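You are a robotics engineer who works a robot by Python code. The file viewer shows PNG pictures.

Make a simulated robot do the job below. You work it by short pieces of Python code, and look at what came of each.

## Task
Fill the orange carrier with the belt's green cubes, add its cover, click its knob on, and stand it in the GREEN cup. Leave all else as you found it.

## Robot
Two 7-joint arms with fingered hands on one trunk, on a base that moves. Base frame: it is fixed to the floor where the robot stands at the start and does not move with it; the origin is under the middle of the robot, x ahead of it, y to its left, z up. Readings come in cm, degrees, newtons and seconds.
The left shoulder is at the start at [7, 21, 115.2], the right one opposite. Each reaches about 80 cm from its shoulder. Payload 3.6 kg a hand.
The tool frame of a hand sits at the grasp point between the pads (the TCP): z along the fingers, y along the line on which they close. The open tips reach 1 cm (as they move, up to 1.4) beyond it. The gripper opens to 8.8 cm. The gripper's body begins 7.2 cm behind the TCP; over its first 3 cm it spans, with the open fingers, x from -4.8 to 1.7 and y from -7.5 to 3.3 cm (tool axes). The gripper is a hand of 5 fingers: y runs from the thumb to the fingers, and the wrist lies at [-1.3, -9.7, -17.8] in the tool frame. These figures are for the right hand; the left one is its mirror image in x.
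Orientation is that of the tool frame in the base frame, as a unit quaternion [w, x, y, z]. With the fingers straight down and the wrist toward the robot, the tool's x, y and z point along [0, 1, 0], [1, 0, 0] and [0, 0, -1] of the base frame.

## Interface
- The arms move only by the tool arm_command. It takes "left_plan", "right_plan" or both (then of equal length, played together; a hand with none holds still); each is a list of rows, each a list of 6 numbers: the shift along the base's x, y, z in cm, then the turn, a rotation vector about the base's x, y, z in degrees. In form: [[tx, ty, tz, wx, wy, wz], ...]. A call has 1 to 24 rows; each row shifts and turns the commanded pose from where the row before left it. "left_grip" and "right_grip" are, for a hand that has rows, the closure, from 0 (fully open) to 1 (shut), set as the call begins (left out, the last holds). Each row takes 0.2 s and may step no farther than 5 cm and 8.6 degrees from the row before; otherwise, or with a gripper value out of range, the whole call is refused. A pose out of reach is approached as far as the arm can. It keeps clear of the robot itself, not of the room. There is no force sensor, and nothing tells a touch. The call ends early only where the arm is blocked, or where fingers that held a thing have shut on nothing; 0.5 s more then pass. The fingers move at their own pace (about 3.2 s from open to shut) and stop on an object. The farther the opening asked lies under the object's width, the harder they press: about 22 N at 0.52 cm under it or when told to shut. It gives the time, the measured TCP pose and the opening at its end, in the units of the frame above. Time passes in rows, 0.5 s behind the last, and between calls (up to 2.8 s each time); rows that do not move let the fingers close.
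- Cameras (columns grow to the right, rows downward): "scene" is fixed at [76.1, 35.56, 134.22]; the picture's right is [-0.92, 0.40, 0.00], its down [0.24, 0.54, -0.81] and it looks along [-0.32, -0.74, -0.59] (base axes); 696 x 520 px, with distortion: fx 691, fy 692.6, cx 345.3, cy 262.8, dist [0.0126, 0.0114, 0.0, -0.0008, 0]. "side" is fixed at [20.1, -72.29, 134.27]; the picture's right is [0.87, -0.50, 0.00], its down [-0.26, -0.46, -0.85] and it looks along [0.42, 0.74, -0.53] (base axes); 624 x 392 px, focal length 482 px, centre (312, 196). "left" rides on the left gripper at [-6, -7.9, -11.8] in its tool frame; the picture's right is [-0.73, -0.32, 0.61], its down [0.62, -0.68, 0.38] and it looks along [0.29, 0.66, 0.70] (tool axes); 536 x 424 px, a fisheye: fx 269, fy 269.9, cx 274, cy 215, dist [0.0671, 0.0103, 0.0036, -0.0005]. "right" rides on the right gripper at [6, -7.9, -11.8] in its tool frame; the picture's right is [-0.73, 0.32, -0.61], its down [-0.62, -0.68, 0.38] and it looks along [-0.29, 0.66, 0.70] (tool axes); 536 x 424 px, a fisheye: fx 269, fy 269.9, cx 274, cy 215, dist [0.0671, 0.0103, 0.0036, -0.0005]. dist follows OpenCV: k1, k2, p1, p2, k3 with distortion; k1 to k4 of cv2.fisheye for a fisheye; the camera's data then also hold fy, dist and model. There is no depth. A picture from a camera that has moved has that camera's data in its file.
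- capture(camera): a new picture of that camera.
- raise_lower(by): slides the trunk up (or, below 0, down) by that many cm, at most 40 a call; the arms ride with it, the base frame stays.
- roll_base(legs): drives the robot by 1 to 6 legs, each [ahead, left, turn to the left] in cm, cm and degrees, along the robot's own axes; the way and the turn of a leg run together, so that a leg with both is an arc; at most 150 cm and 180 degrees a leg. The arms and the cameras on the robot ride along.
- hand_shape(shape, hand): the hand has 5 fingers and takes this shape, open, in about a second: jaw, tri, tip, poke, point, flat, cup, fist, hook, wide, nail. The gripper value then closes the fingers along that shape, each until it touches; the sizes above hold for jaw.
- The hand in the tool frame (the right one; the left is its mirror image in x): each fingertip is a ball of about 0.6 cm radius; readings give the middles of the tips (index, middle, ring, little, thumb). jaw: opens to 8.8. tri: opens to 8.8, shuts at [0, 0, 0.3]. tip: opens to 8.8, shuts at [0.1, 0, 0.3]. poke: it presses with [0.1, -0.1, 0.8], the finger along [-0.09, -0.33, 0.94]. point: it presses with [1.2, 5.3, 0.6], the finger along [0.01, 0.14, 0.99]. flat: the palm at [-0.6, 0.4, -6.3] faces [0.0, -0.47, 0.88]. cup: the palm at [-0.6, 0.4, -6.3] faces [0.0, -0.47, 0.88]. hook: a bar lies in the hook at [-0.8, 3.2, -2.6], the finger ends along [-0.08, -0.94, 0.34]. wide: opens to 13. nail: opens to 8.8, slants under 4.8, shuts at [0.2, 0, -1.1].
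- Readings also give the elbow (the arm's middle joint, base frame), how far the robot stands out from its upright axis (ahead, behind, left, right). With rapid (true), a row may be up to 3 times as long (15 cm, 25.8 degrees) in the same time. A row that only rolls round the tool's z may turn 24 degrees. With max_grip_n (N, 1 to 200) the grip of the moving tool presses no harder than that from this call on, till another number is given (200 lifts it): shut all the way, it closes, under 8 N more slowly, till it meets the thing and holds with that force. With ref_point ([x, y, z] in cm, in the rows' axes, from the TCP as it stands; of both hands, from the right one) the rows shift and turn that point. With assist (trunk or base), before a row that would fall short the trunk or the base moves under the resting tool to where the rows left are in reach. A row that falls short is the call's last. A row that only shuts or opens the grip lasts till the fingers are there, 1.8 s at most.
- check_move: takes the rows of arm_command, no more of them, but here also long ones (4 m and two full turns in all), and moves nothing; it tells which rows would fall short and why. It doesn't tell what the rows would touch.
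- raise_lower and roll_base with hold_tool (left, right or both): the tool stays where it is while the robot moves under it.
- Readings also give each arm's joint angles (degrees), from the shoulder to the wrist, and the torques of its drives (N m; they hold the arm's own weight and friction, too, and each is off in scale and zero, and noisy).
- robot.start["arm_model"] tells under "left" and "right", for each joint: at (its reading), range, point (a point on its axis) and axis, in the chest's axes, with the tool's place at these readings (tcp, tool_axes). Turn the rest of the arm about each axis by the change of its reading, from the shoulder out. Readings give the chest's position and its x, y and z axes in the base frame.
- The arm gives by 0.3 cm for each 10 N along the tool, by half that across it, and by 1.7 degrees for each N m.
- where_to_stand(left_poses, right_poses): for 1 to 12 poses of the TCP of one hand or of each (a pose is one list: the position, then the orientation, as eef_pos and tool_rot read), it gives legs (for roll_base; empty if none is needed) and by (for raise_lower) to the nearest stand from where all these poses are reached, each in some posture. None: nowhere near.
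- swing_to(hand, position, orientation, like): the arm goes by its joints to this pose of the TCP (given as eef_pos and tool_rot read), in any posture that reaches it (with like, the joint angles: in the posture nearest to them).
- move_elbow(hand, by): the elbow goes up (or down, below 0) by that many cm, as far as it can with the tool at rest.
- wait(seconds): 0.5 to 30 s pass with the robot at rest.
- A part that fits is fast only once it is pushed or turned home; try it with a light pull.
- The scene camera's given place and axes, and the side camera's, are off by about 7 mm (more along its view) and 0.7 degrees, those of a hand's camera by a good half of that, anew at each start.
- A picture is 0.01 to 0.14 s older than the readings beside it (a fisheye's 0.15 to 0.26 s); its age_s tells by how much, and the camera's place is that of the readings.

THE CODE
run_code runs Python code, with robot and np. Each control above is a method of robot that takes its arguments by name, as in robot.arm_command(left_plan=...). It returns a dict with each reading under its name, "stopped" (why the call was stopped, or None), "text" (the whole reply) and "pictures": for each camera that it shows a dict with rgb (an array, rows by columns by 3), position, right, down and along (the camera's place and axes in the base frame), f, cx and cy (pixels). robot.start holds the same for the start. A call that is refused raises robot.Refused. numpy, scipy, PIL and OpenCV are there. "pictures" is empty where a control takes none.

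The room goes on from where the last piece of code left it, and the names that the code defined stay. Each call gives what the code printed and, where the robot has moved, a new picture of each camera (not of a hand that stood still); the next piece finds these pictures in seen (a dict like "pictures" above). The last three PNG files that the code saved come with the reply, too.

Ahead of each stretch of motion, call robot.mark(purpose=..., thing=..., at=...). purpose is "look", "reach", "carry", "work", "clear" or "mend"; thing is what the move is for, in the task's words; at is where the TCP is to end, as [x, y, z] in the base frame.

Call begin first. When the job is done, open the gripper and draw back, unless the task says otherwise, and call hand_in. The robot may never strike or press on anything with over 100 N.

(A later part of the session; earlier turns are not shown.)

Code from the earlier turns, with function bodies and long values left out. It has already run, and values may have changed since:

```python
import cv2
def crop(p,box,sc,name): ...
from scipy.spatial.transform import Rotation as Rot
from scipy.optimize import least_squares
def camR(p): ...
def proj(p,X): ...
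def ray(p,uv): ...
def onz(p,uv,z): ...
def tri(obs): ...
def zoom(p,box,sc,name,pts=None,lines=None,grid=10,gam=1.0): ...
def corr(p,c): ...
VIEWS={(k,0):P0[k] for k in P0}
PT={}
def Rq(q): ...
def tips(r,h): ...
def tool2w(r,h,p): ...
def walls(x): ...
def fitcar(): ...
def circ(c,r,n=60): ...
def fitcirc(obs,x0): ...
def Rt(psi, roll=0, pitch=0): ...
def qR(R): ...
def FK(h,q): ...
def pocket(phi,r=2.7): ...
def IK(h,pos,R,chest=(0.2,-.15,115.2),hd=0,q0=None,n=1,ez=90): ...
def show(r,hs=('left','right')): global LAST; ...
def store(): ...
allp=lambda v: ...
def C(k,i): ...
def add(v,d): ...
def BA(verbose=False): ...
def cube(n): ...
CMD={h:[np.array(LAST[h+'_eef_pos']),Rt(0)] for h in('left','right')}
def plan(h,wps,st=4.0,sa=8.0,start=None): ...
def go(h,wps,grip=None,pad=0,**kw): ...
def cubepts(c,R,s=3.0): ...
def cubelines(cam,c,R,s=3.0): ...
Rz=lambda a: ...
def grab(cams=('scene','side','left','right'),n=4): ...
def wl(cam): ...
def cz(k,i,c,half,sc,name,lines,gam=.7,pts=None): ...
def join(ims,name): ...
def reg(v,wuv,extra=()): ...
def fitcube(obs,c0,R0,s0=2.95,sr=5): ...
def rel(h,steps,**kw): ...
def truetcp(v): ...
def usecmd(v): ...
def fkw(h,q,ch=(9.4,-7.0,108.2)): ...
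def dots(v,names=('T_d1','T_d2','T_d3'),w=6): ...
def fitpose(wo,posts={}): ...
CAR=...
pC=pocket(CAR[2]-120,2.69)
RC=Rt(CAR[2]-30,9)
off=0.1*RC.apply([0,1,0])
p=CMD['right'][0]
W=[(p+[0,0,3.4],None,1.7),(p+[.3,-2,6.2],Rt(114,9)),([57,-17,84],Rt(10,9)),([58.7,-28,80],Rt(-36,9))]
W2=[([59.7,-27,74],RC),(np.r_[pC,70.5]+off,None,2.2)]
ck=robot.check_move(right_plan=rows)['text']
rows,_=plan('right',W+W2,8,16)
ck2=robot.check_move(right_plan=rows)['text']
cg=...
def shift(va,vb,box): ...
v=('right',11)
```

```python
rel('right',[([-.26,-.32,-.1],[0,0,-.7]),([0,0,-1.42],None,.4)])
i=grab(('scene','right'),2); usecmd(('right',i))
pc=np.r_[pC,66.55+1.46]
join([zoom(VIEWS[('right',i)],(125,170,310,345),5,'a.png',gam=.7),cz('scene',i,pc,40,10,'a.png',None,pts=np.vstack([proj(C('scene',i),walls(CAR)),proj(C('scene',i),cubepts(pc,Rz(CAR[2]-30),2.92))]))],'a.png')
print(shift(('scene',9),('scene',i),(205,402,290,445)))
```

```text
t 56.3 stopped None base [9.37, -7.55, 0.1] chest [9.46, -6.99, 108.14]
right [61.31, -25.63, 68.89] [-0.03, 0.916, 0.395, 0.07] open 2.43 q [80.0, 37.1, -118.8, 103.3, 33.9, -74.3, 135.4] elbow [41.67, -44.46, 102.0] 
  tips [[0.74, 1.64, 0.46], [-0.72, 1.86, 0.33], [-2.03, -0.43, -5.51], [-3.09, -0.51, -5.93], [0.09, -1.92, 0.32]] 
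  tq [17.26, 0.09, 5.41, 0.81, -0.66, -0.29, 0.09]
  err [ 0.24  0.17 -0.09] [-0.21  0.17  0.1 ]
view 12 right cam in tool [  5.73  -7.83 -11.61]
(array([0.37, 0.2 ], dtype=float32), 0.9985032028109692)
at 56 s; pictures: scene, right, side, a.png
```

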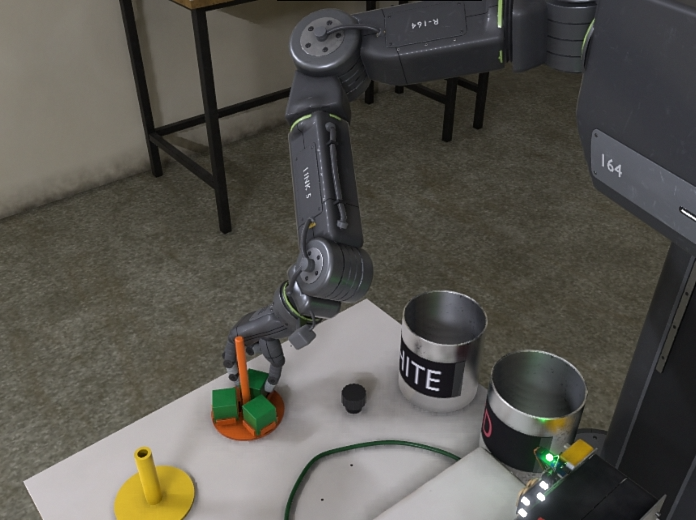

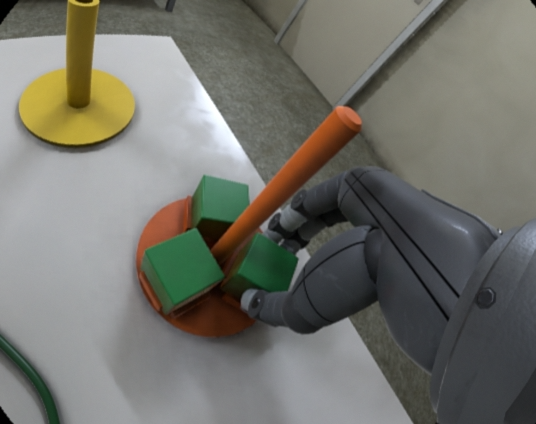

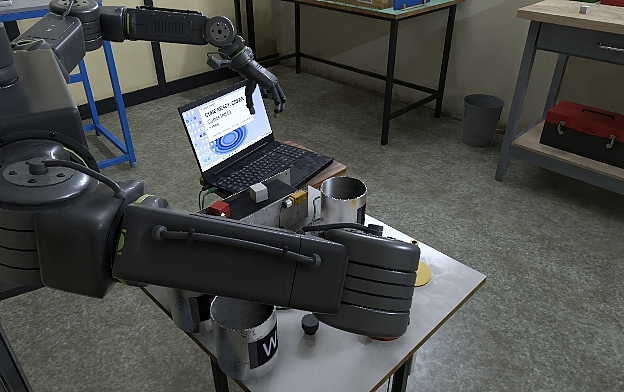

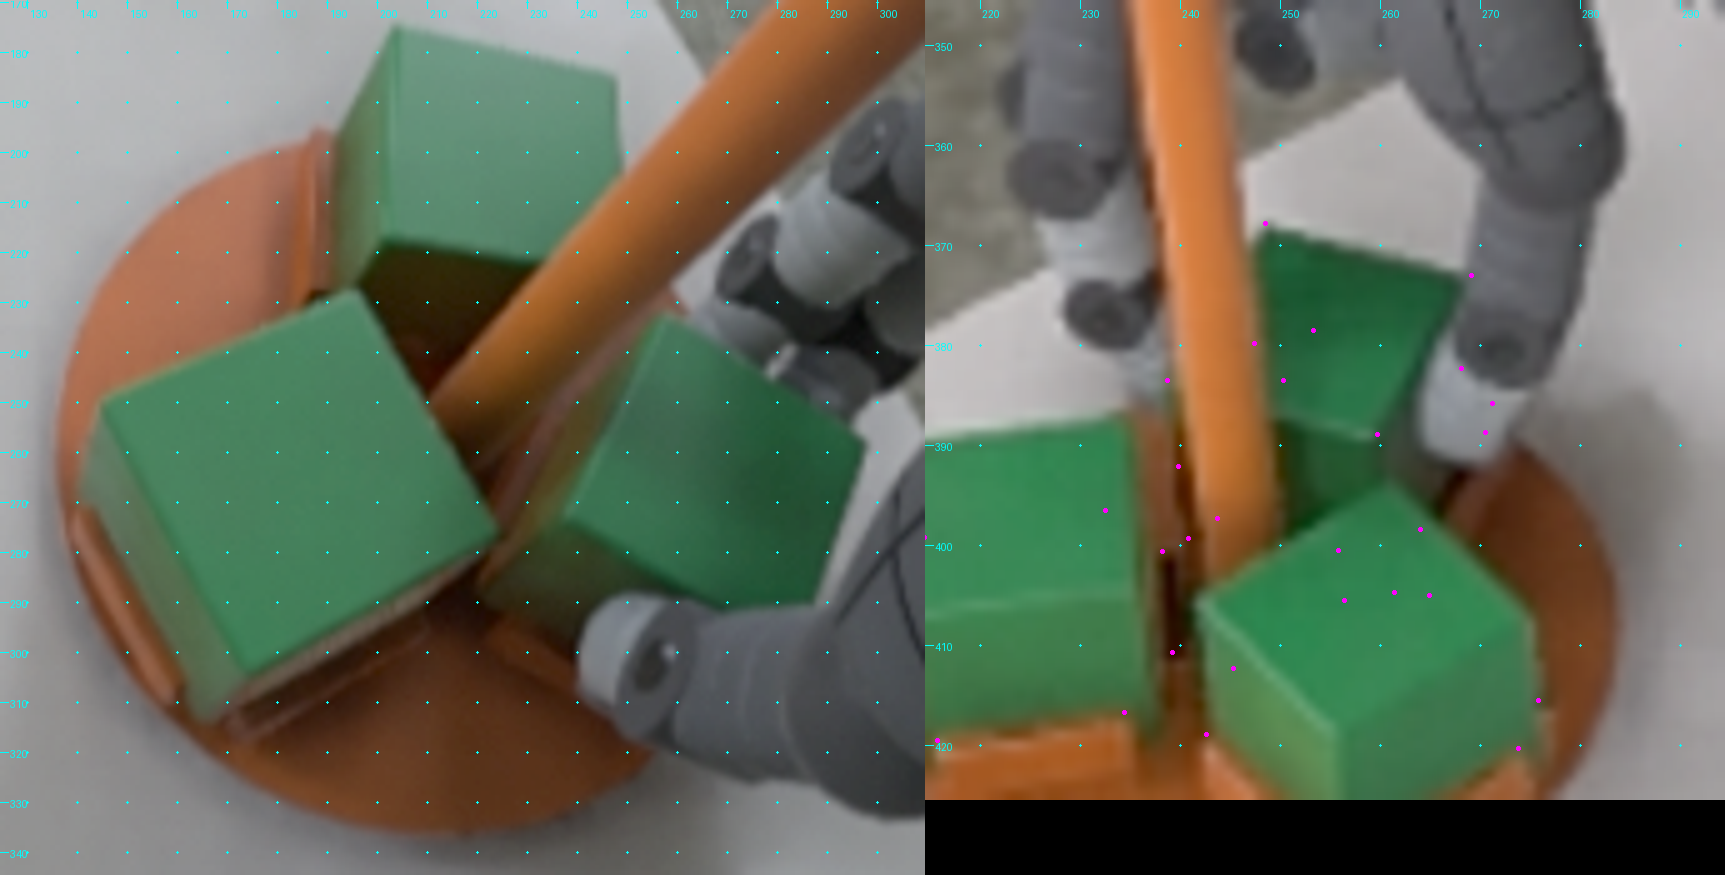

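```python
robot.mark(purpose='clear',thing='green cube',at=[60.5,-26.5,82])
r=robot.arm_command(right_plan=[[0]*6],right_grip=0.52); show(r,('right',))
CMD['right'][0]=CMD['right'][0]+[.15,.15,0]
p,R=CMD['right']; RV=Rt(35); tb=np.r_[PT['tube'][:2],0]
W=[(p+[-.2,-.2,3],None,3),([60.3,-26.6,78],None),([61,-26,82.2],Rt(-33,8),4.5)]
W2=[([70,-19.5,82],Rt(12,2)),(tb+[0,0,79],RV),(tb+[0,0,76],None,3)]
rows,_=plan('right',W+W2+[(tb+[0,0,73],None)]); ck=robot.check_move(right_plan=rows)['text']; print(len(rows),ck)
if 'every row is in reach' in ck:
    go('right',W)
    robot.mark(purpose='reach',thing='cover',at=[76.5,-15.2,73])
    go('right',W2)
    i=grab(('scene','side','right')); v=('right',i); usecmd(v)
    cl=lambda cam:[proj(cam,circ(tb+[0,0,66.5],4.38)),proj(cam,circ(PT['tube'],.88))]
    zoom(VIEWS[v],(130,200,330,385),6,'a.png',lines=cl(C(*v)),gam=.7)
    zoom(VIEWS[('scene',i)],(100,325,295,520),6,'b.png',pts=np.vstack([proj(C('scene',i),tips(LAST,'right')),proj(C('scene',i),cubepts(pc,Rz(CAR[2]-30),2.92))]),gam=.8)
```

```text
t 58.2 stopped None base [9.37, -7.55, 0.1] chest [9.45, -6.99, 108.14]
right [61.3, -25.61, 68.9] [-0.03, 0.916, 0.395, 0.07] open 4.18 q [80.0, 37.1, -118.8, 103.3, 33.9, -74.3, 135.5] elbow [41.67, -44.46, 102.0] 
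  tips [[0.65, 2.78, 0.37], [-0.62, 2.72, 0.31], [-2.16, -0.58, -4.67], [-2.97, -0.61, -5.32], [0.03, -2.83, 0.27]] 
  tq [17.77, 0.57, 5.21, 0.8, -0.53, -0.27, 0.05]
17 every row is in reach
right fingertips at the last pose, as now bent (base frame): [[78.2, -13.2, 72.4], [79.0, -14.4, 72.5], [77.1, -17.4, 77.5], [77.7, -18.1, 78.1], [74.1, -16.9, 72.5]]
t 60.0 stopped None base [9.37, -7.55, 0.1] chest [9.37, -6.96, 108.11]
right [60.71, -26.06, 81.95] [-0.032, 0.876, 0.477, 0.059] open 4.22 q [103.6, 44.9, -123.5, 118.7, 47.3, -72.6, 122.2] elbow [39.4, -47.82, 112.2] 
  tips [[0.65, 2.78, 0.37], [-0.62, 2.72, 0.31], [-2.16, -0.58, -4.67], [-3.11, -0.7, -5.16], [0.03, -2.83, 0.27]] 
  tq [17.46, -0.35, 5.56, 0.25, -0.53, -0.08, 0.02]
  err [-0.29 -0.06 -0.25] [-0.26  0.15  0.14]
t 62.5 stopped None base [9.37, -7.55, 0.1] chest [9.51, -6.88, 108.07]
right [76.7, -15.29, 75.7] [0.0, 0.463, 0.887, -0.001] open 4.22 q [85.3, 19.5, -112.9, 57.2, 97.7, -30.1, 3.2] elbow [45.87, -35.85, 104.66] 
  tips [[0.65, 2.78, 0.37], [-0.62, 2.72, 0.31], [-2.16, -0.58, -4.67], [-3.11, -0.7, -5.16], [0.03, -2.83, 0.27]] 
  tq [22.8, -0.23, 5.3, -0.72, 0.08, 0.65, -0.02]
  err [ 0.16 -0.03 -0.3 ] [-0.1   0.05 -0.13]
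view 13 right cam in tool [  5.89  -7.86 -11.72]
at 63 s; pictures: scene, right, side, a.png, b.png
```

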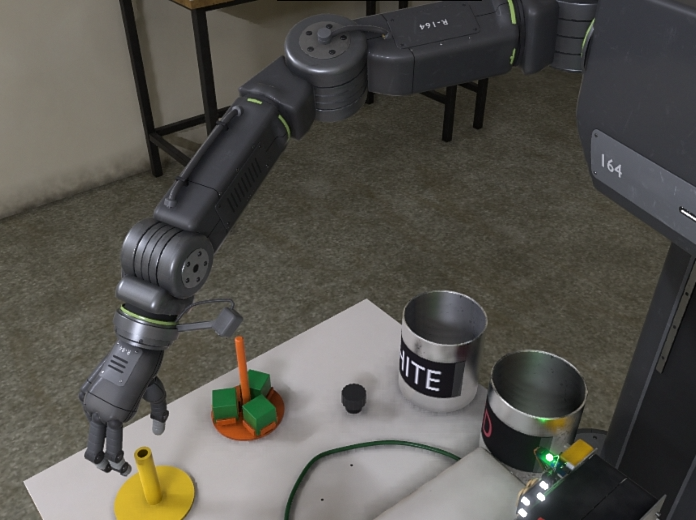

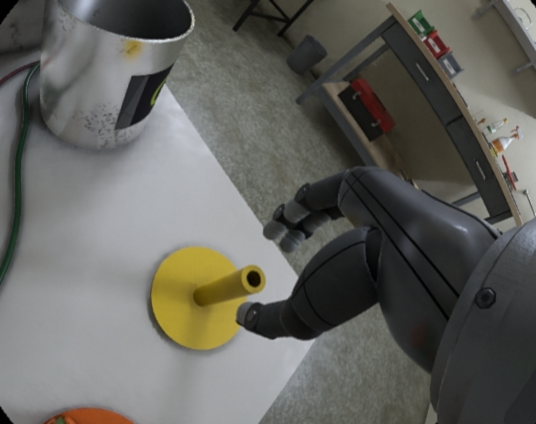

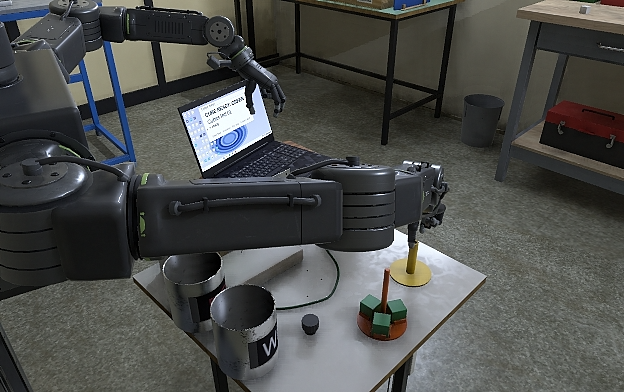

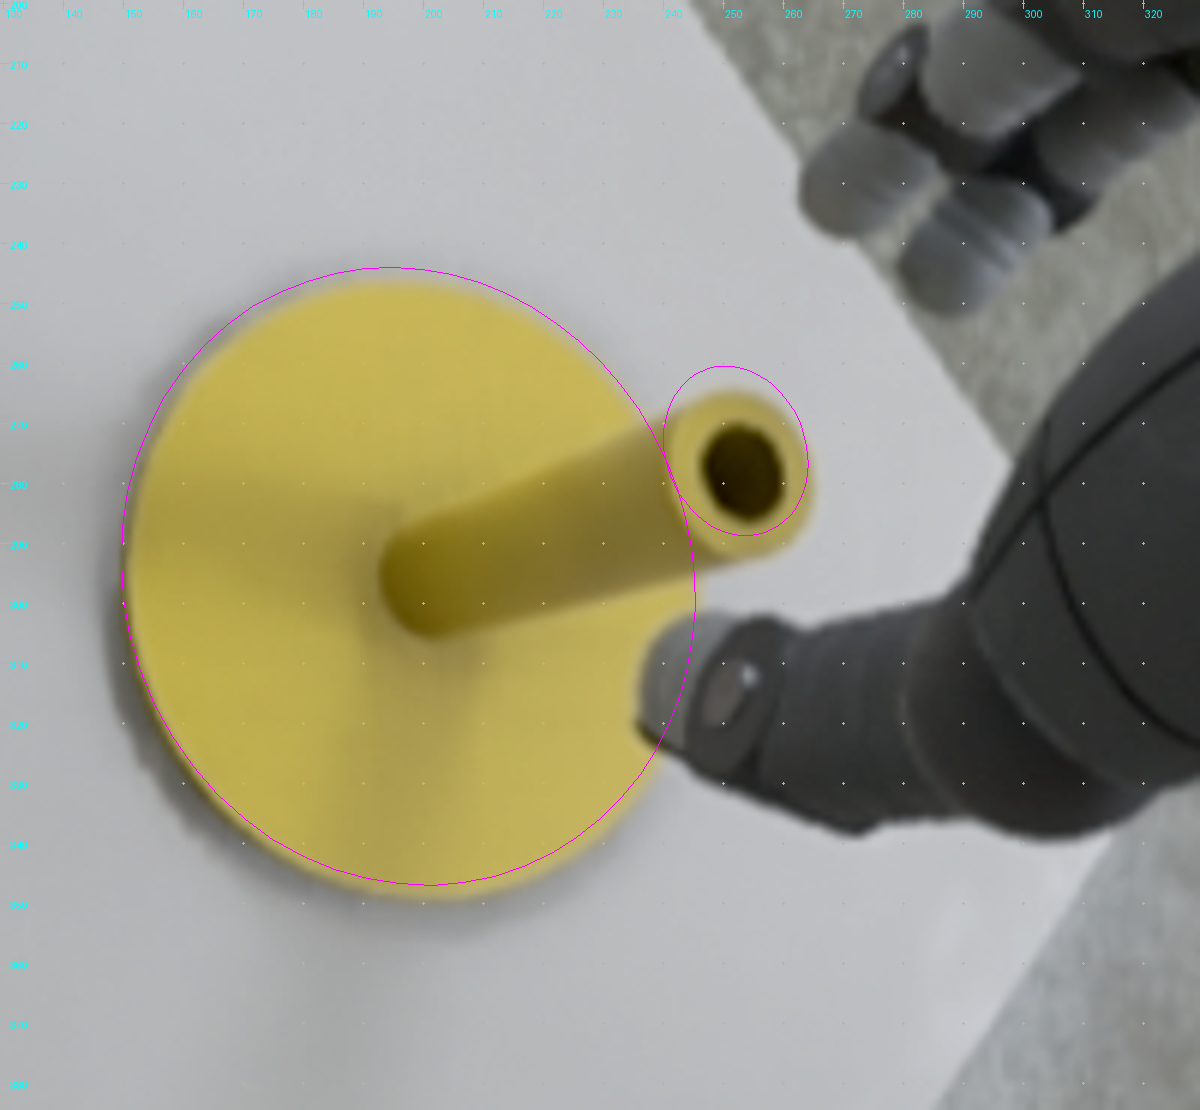

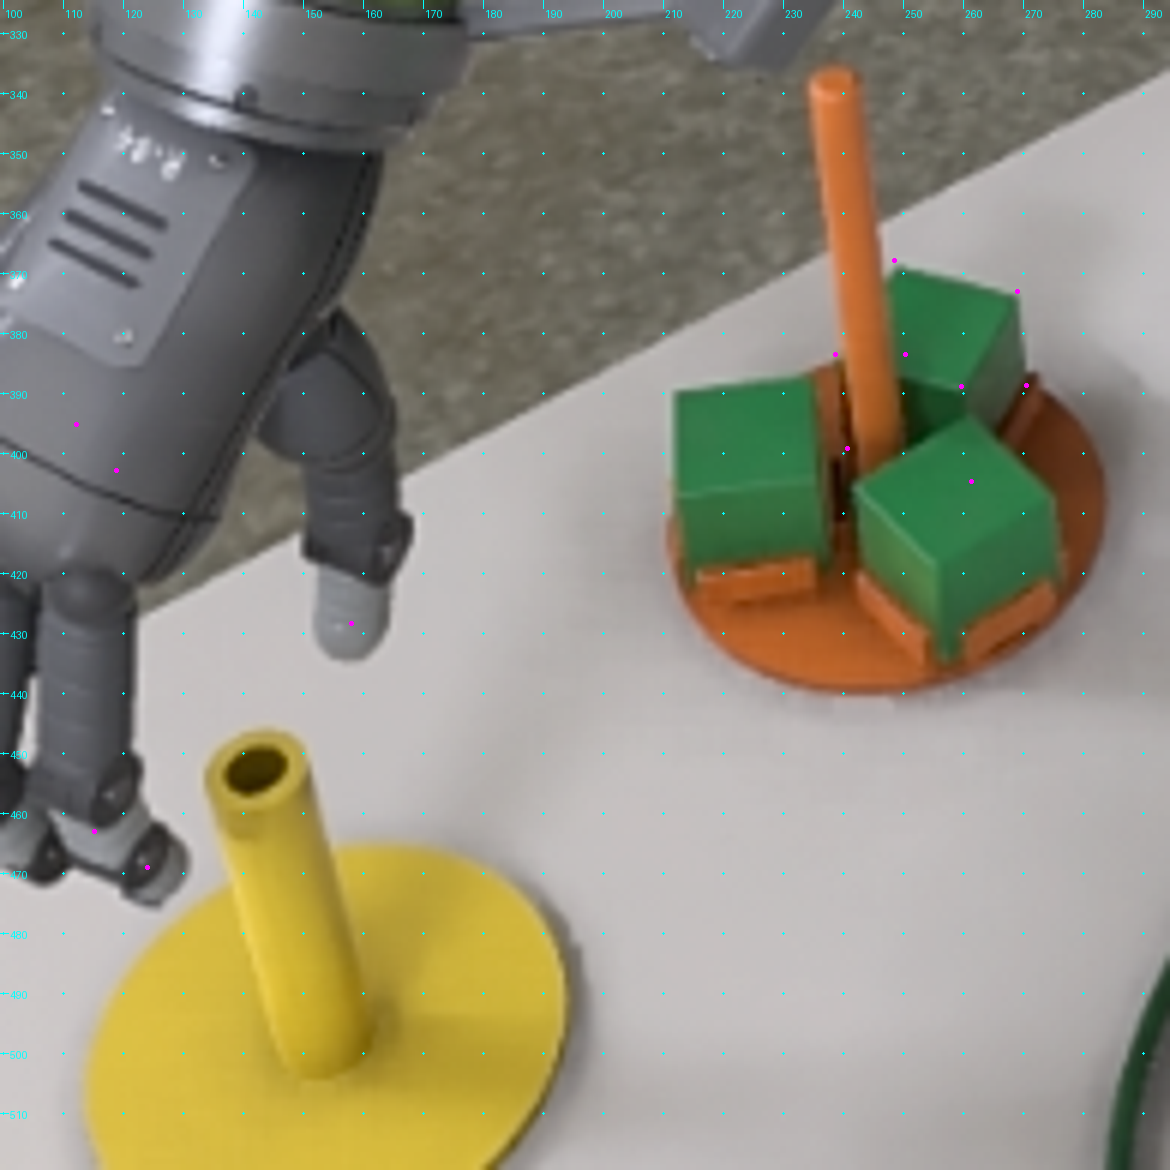

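```python
reg(v,[],[('tube',(253.3,278.2)),(tb+[0,0,66.5],(201.2,295.5))])
tp,TR=truetcp(v); print(tp,CMD['right'][0],'tube in tool',TR.inv().apply(PT['tube']-tp))
est=(tp+np.array(LAST['right_eef_pos']))/2
d=tb-est; d[2]=0; print(d)
if np.linalg.norm(d)<.4:
    rel('right',[(d+[0,0,-1],None),([0,0,-1.9],None,1)])
    r=robot.arm_command(right_plan=[[0]*6],right_grip=1.0,max_grip_n=10); show(r,('right',))
    i=grab(('scene','side','right')); v=('right',i); usecmd(v)
    zoom(VIEWS[v],(140,195,330,370),6,'a.png',lines=cl(C(*v)),gam=.7)
    join([zoom(VIEWS[('scene',i)],(100,420,200,520),8,'b.png',pts=proj(C('scene',i),tips(LAST,'right')),lines=cl(C('scene',i)),gam=.8),zoom(VIEWS[('side',i)],(380,225,450,295),11,'b.png',lines=cl(C('side',i)))],'b.png')
```

```text
reg ('right', 13) [-0.04 -0.18  0.05  0.02  0.01 -0.05] rms px 0.47752393640363017
[ 76.63 -15.12  75.87] [ 76.54 -15.26  76.  ] tube in tool [-0.06 -0.15  1.5 ]
[-0.13 -0.05  0.  ]
t 63.6 stopped None base [9.37, -7.55, 0.1] chest [9.53, -6.86, 108.06]
right [76.53, -15.27, 72.79] [-0.001, 0.463, 0.887, -0.001] open 4.22 q [81.4, 18.3, -112.0, 54.0, 97.2, -28.2, 1.3] elbow [45.72, -35.17, 102.46] 
  tips [[0.65, 2.78, 0.37], [-0.62, 2.72, 0.31], [-2.16, -0.58, -4.67], [-3.11, -0.7, -5.16], [0.03, -2.83, 0.27]] 
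  tq [22.63, -0.21, 4.73, -0.63, -0.07, 0.7, 0.11]
  err [ 0.12  0.04 -0.31] [-0.05  0.15 -0.13]
t 65.9 stopped None base [9.37, -7.55, 0.1] chest [9.53, -6.87, 108.06]
right [76.51, -15.27, 72.76] [0.0, 0.463, 0.887, -0.001] open 0.68 q [81.4, 18.3, -112.0, 54.0, 97.1, -28.1, 1.4] elbow [45.69, -35.49, 102.25] 
  tips [[0.76, 0.58, 0.43], [-0.79, 0.93, 0.3], [-2.1, -0.52, -5.21], [-3.18, -0.73, -5.66], [-0.03, -1.33, 0.21]] 
  tq [23.67, 0.35, 4.82, -0.28, -0.01, 0.6, 0.05]
view 14 right cam in tool [  5.88  -8.04 -11.78]
at 66 s; pictures: scene, right, side, a.png, b.png
```

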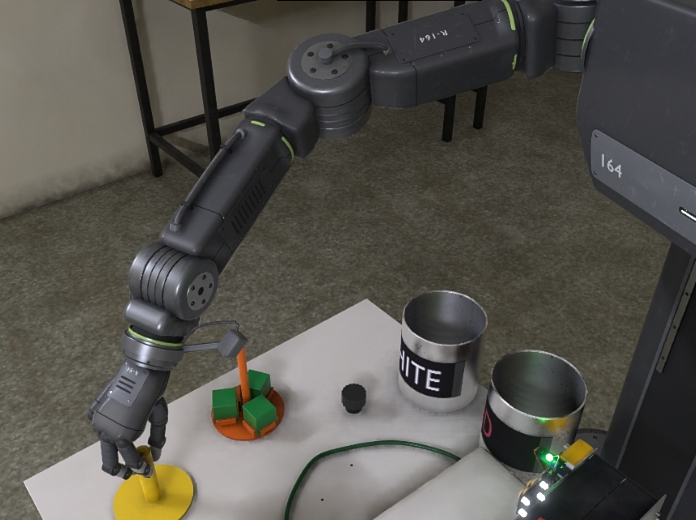

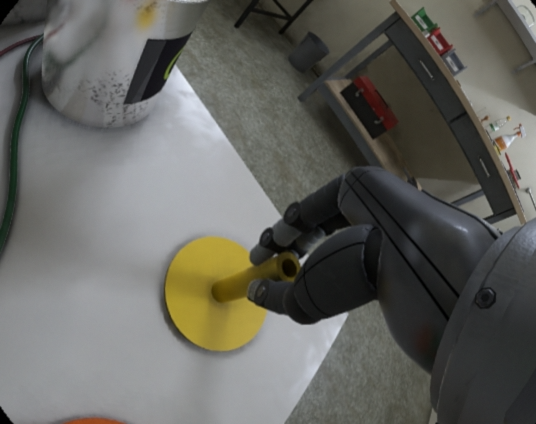

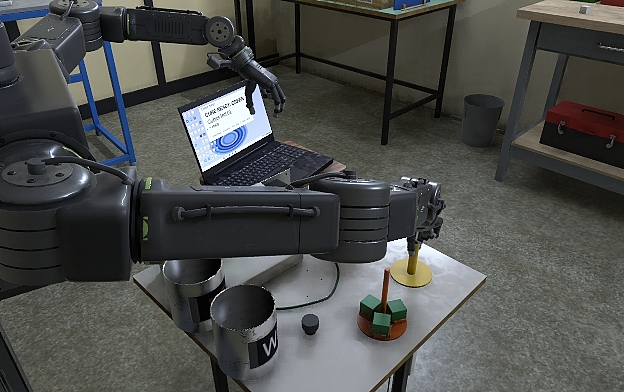

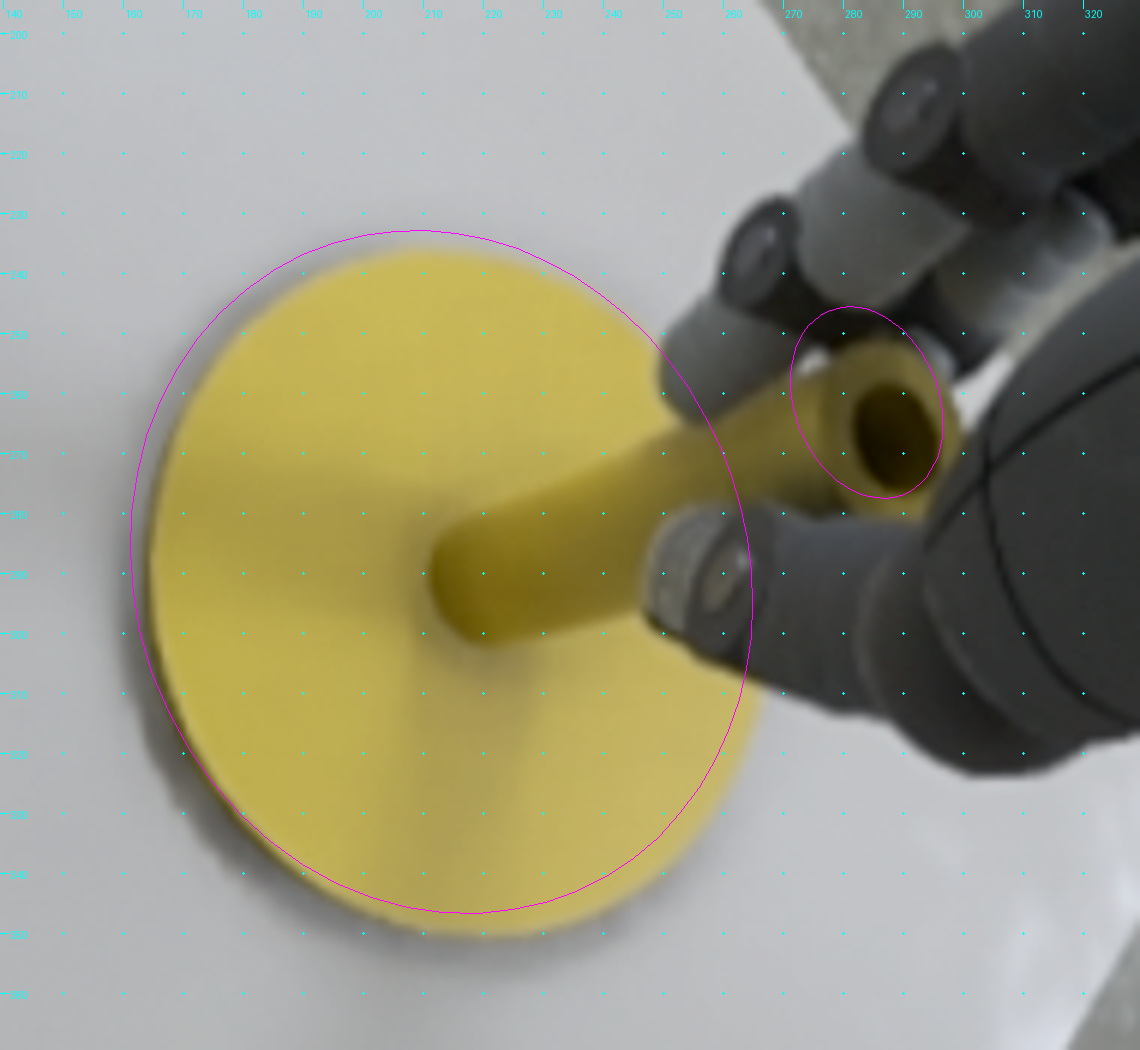

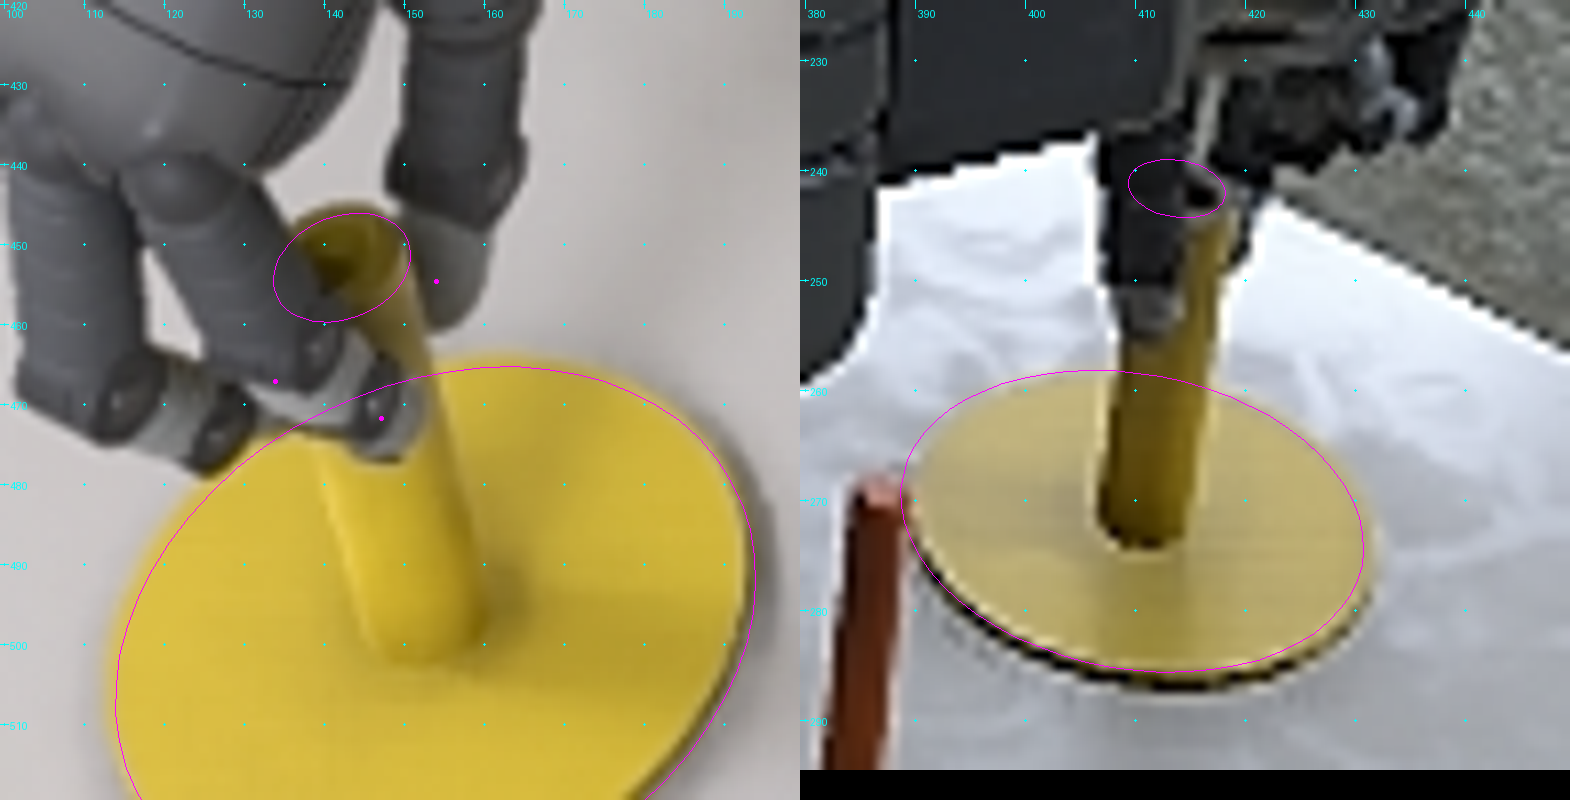

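```python
robot.mark(purpose='carry',thing='cover',at=[63,-23.3,76.2])
p=CMD['right'][0]
W=[(p+[0,0,3],None,1.5),([74.5,-16.5,84],None),([70.5,-19,87.7],None,3),([62.95,-23.25,87.7],None,3),([62.95,-23.25,86.7],None)]
rows,_=plan('right',W+[([63,-23.3,76],None)]); ck=robot.check_move(right_plan=rows)['text']; print(len(rows),ck)
if 'every row is in reach' in ck:
    go('right',W)
    i=grab(); v=('right',i); usecmd(v)
    dc=np.array([63.05,-23.42,80.1])
    cl=lambda cam:[proj(cam,circ(dc,4.38)),proj(cam,circ(dc+[0,0,7.87],.88))]
    zoom(VIEWS[v],(110,195,330,385),5,'a.png',lines=cl(C(*v)),gam=.7)
    join([cz(k,i,dc,h,s,'b.png',cl(C(k,i)),gam=.8) for k,h,s in[('scene',65,6),('side',55,7)]],'b.png')
```

```text
14 every row is in reach
right fingertips at the last pose, as now bent (base frame): [[62.8, -22.5, 75.4], [64.2, -23.5, 75.5], [63.6, -25.5, 81.0], [64.1, -26.3, 81.5], [61.8, -24.2, 75.5]]
t 68.6 stopped None base [9.37, -7.55, 0.1] chest [9.54, -6.95, 108.21]
right [62.85, -23.44, 86.44] [0.001, 0.463, 0.887, 0.0] open 0.72 q [110.5, 51.1, -123.3, 109.6, 77.3, -35.8, 31.0] elbow [36.54, -50.5, 113.93] 
  tips [[0.81, 0.47, 0.26], [-0.64, 1.0, 0.31], [-2.21, -0.39, -5.5], [-3.1, -0.51, -5.93], [0.07, -1.27, 0.21]] 
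  tq [16.75, -1.21, 6.35, -0.22, -0.05, 0.45, 0.0]
  err [-0.1  -0.19 -0.26] [-0.05 -0.1  -0.13]
view 15 left cam in tool [ -5.87  -7.92 -11.81]
view 15 right cam in tool [  5.95  -8.08 -11.71]
at 69 s; pictures: scene, right, side, a.png, b.png
```

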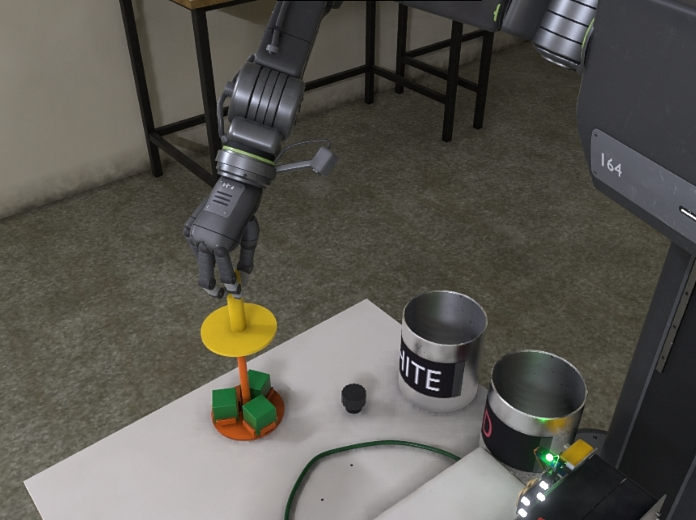

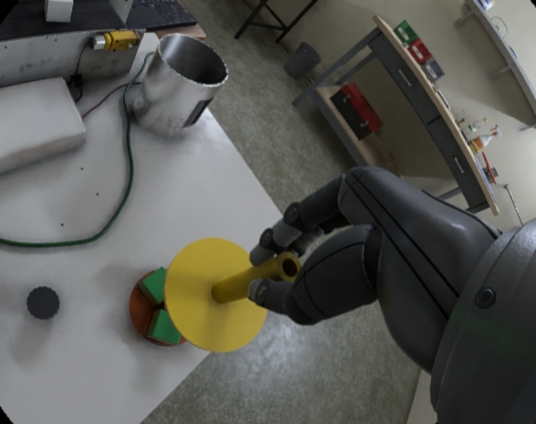

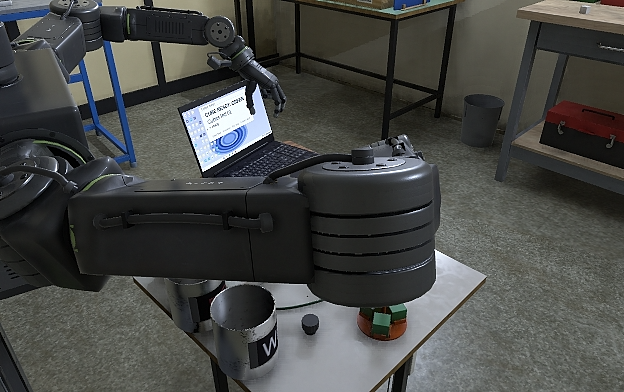

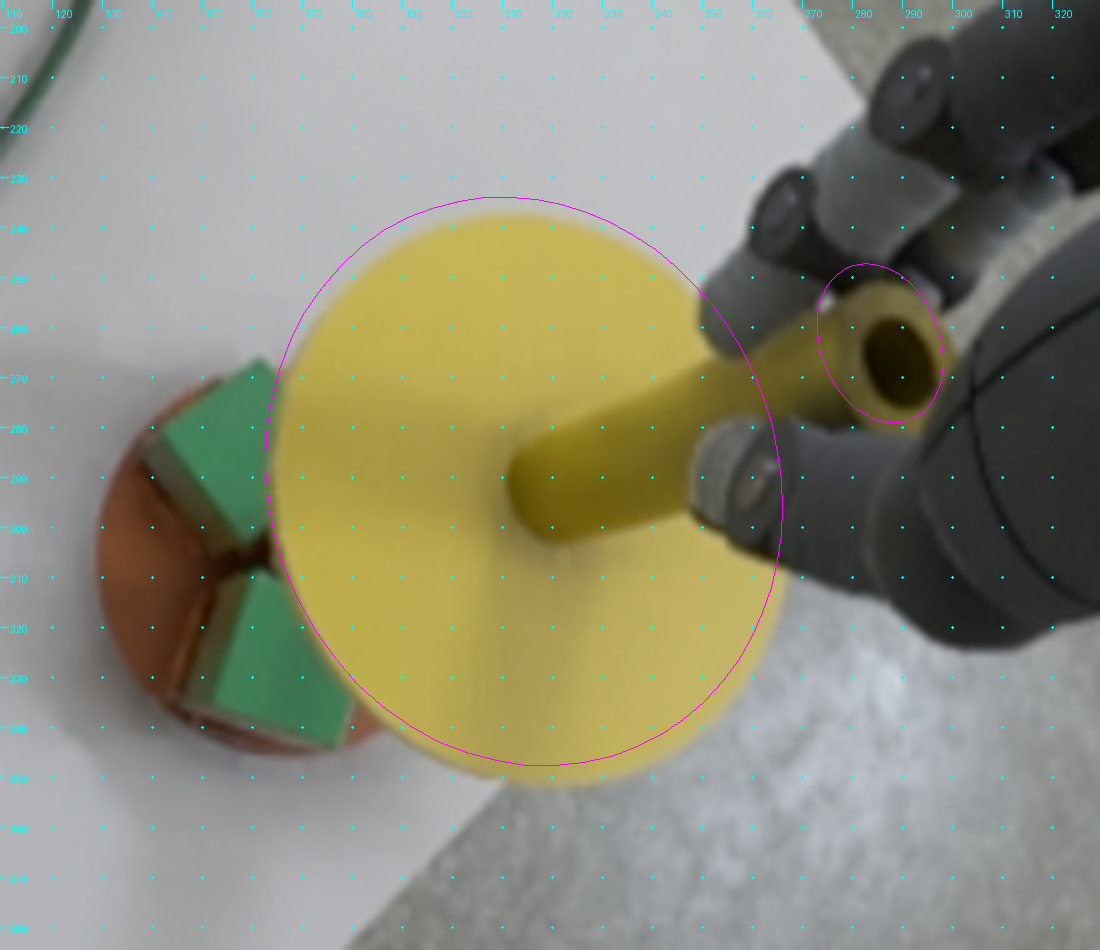

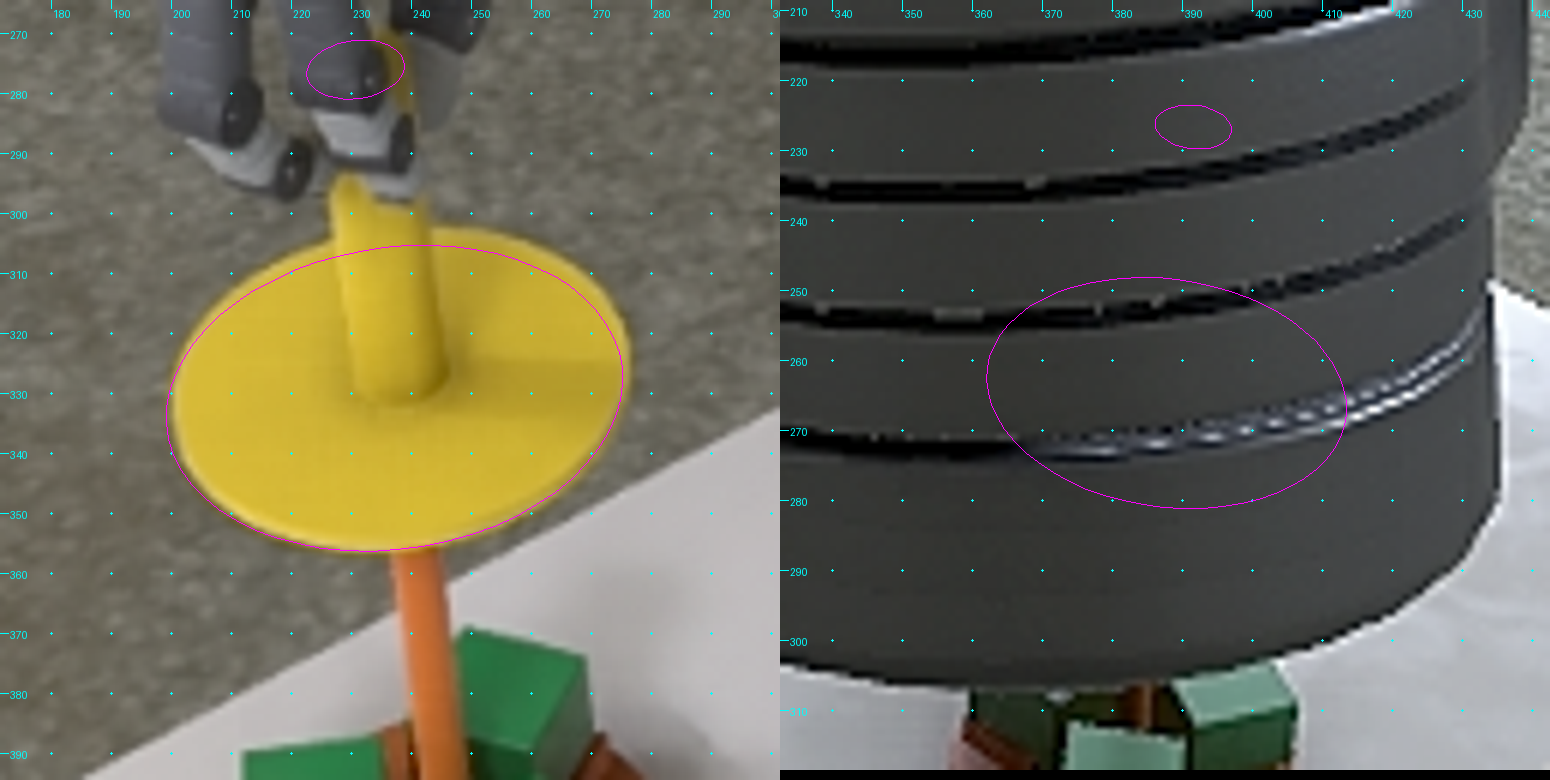

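```python
from scipy.ndimage import map_coordinates
from scipy.spatial import ConvexHull
YEL=lambda a:(a[...,0]+a[...,1])/2-a[...,2]
ORA=lambda a:a[...,0]-(a[...,1]+a[...,2])/2
DARK=lambda a:-a.mean(-1)
def edges(v,P,f,ang,w=6,minc=35):
    # support points of the outline along the given normals (degrees, picture axes)
    g=f(VIEWS[v]['rgb'].astype(float)); U=proj(C(*v),P); out=[]
    for a in ang:
        n=np.array([np.cos(np.radians(a)),np.sin(np.radians(a))]); q=U[np.argmax(U@n)]
        t=np.arange(-w,w+.01,.1); s=map_coordinates(g,[q[1]+t*n[1],q[0]+t*n[0]],order=1)
        dd=s[:-15]-s[15:]; k=np.argmax(dd)+7; lo,hi=max(k-25,0),min(k+25,len(t)-1)
        if s[lo]-s[hi]<minc: continue
        m=(s[lo]+s[hi])/2; kk=lo+np.argmin(abs(s[lo:hi]-m)+.02*abs(np.arange(lo,hi)-k))
        out.append(q+t[kk]*n)
    return np.array(out)
def sdist(cam,P,Eg):
    H=ConvexHull(proj(cam,P)); return (Eg@H.equations[:,:2].T+H.equations[:,2]).max(1)
def cyl(c,r,h,tilt=(0,0)):
    R=Rot.from_rotvec([tilt[0],tilt[1],0],degrees=True); return np.array(c)+R.apply(np.vstack([circ([0,0,0],r,120),circ([0,0,-h],r,120)]))
# cover on the table, for its sizes
c0=tb+[0,0,66.5]; vs={('scene',0):range(180,400,10),('right',11):[a for a in range(180,361,10) if abs(a-270)>15],('right',13):[a for a in range(210,460,10) if not 320<a<395],('left',1):range(0,360,10),('right',1):range(220,400,10)}
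Eg={k:edges(k,cyl(c0,4.38,.01),YEL,a) for k,a in vs.items()}
s=least_squares(lambda x:np.concatenate([sdist(C(*k),cyl(x[:3],x[3],.01),e) for k,e in Eg.items()]),np.r_[c0,4.38],loss='soft_l1',f_scale=.4); print(s.x,np.median(abs(s.fun)))
for k,e in Eg.items(): print(k,np.median(sdist(C(*k),cyl(s.x[:3],s.x[3],.01),e)))
print(shift(('scene',0),('scene',13),(228,338,250,360)),shift(('scene',9),('scene',15),(205,402,290,445)),shift(('scene',9),('scene',13),(205,402,290,445)),shift(('side',0),('side',13),(378,262,396,295)))
print(dots(v))
join([zoom(VIEWS[v],(15,260,200,355),6,'a.png',pts=allp(v),lines=[proj(C(*v),circ([63.04,-23.42,66.55],4.6))],gam=.7),zoom(VIEWS[('side',13)],(350,262,415,345),9,'a.png',gam=.8,pts=proj(C('side',13),[63.04,-23.42,78.85]))],'a.png')
```

```text
[ 76.54 -15.28  66.52   4.37] 0.2180964488518029
('scene', 0) 0.1327807900681819
('right', 11) 0.07018238584766578
('right', 13) 0.03200264856434387
('left', 1) -0.08091195999901402
('right', 1) -0.13629563907102238
(array([1.2 , 0.29], dtype=float32), 0.9955783629700831) (array([0.34, 0.23], dtype=float32), 0.998780161017283) (array([0.35, 0.22], dtype=float32), 0.9985799159817469) (array([-1.  , -0.36], dtype=float32), 0.9940745633150869)
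[('T_d1', (np.float64(96.97414020884447), np.float64(193.77265378685703))), ('T_d2', (np.float64(81.46325744143417), np.float64(168.2261773330925))), ('T_d3', (np.float64(61.794289329478076), np.float64(224.21678933076728)))]
at 69 s; pictures: a.png
```

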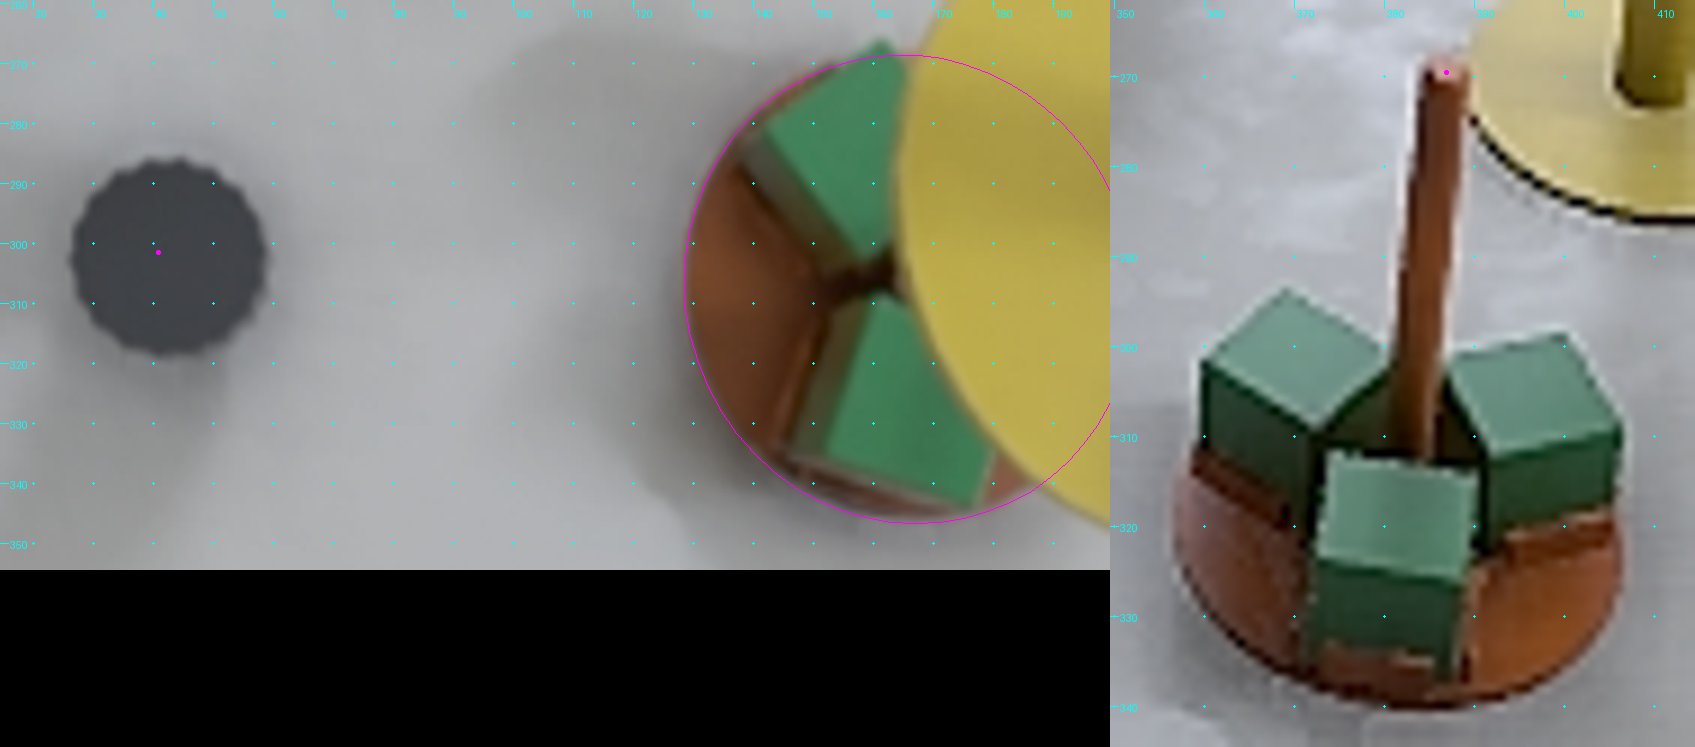

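```python
post,e=tri([(C('scene',0),np.array((237.4+1.2,337.8+.35))),(C('side',0),np.array((387.7-1.0,269.5-.1)))]); p0,_=tri([(C('scene',0),np.array((237.4,337.8))),(C('side',0),np.array((387.7,269.5)))])
print(post,p0,post-p0)
POST=np.array([63.02,-23.42,78.85])
cc=[((256,418.3),(369.3,293.7),(161.5,265.7)),((275.3,407.3),(359.3,301.5),(141.5,280.7)),((260.7,393.7),(372.3,309),(158.7,303.5)),((259.3,389.5),(373.7,311.5),(161,307.7)),((268.8,373.7),(372.7,323.7),(151.7,335)),((248.5,368.5),(389,325.7),(177,344.7))]
ex=[]
for a,b,c in cc:
    X,e=tri([(C('scene',13),np.array(a)),(C('side',13),np.array(b))]); print(X,e); ex.append((X,c))
reg(v,[],dots(v)+[('knob',(42.6,302.2))]+ex); print(truetcp(v)[0],CMD['right'][0])
for n,uv in dots(v)+[('knob',(42.6,302.2))]+ex: print(proj(C(*v),PT[n] if isinstance(n,str) else n)[0]-uv)
def fitcov(i,dc,top_uv,tubez=(.8,3.2)):
    v=('right',i); sv=('scene',i); x=np.r_[dc,0,0]
    for it in range(2):
        Eg={v:edges(v,cyl(x[:3],4.37,.35,x[3:]),YEL,list(range(20,116,5))+list(range(215,305,5))),sv:edges(sv,cyl(x[:3],4.37,.35,x[3:]),YEL,[a for a in range(0,360,5) if not(252<a<278 or 70<a<92)])}
        def res(x):
            top=x[:3]+Rot.from_rotvec([*x[3:],0],degrees=True).apply([0,0,7.85])
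            return np.concatenate([sdist(C(*k),cyl(x[:3],4.37,.35,x[3:]),e) for k,e in Eg.items()]+[2*(proj(C(*v),top)[0]-top_uv)])
        s=least_squares(res,x,loss='soft_l1',f_scale=.4); x=s.x
    print('cover',x,np.median(abs(s.fun)),s.fun[-2:],{k:(len(e),np.median(sdist(C(*k),cyl(x[:3],4.37,.35,x[3:]),e))) for k,e in Eg.items()})
    return x,Eg
x,Eg=fitcov(15,dc+[0,-.2,0],(289.2,267.2))
def covl(cam,x):
    R=Rot.from_rotvec([*x[3:],0],degrees=True)
    return [proj(cam,x[:3]+R.apply(circ([0,0,z],r))) for z,r in[(0,4.37),(0,.88),(3,.88),(7.85,.88)]]
join([cz('right',15,x[:3]+[0,0,1.5],75,5,'a.png',covl(C(*v),x)),cz('scene',15,x[:3]+[0,0,2],45,9,'a.png',covl(C('scene',15),x),pts=Eg[('scene',15)])],'a.png')
```

```text
[ 63.04 -23.37  78.83] [ 63.16 -23.48  78.84] [-0.12  0.11 -0.01]
[ 63.14 -19.    69.51] [array([-0.3, -0.1]), array([-0.2,  0.1])]
[ 60.39 -19.72  69.44] [array([ 0. , -0.1]), array([0., 0.])]
[ 61.32 -22.54  69.48] [array([ 0. , -0.1]), array([0., 0.])]
[ 61.22 -23.21  69.51] [array([0.5, 0. ]), array([ 0.3, -0. ])]
[ 59.27 -25.45  69.44] [array([-0.1, -0.1]), array([-0.1,  0.1])]
[ 61.41 -27.33  69.54] [array([-0.2, -0.1]), array([-0.2,  0.1])]
reg ('right', 15) [ 0.03 -0.05 -0.14 -0.03 -0.01  0.06] rms px 0.5829825156912671
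[ 62.8  -23.36  86.68] [ 62.95 -23.25  86.7 ]
[ 0.21 -0.18]
[ 0.32 -0.02]
[-0.14  0.04]
[-0.59 -0.34]
[0.17 0.6 ]
[-0.67 -0.11]
[ 0.04 -1.05]
[-0.62  1.06]
[0.46 0.96]
[ 0.85 -0.9 ]
cover [ 62.89 -23.7   80.28  -0.17   1.03] 0.29925321545493944 [-0.09 -0.49] {('right', 15): (38, np.float64(0.19610026173867823)), ('scene', 15): (63, np.float64(0.08837946246146089))}
at 69 s; pictures: a.png
```

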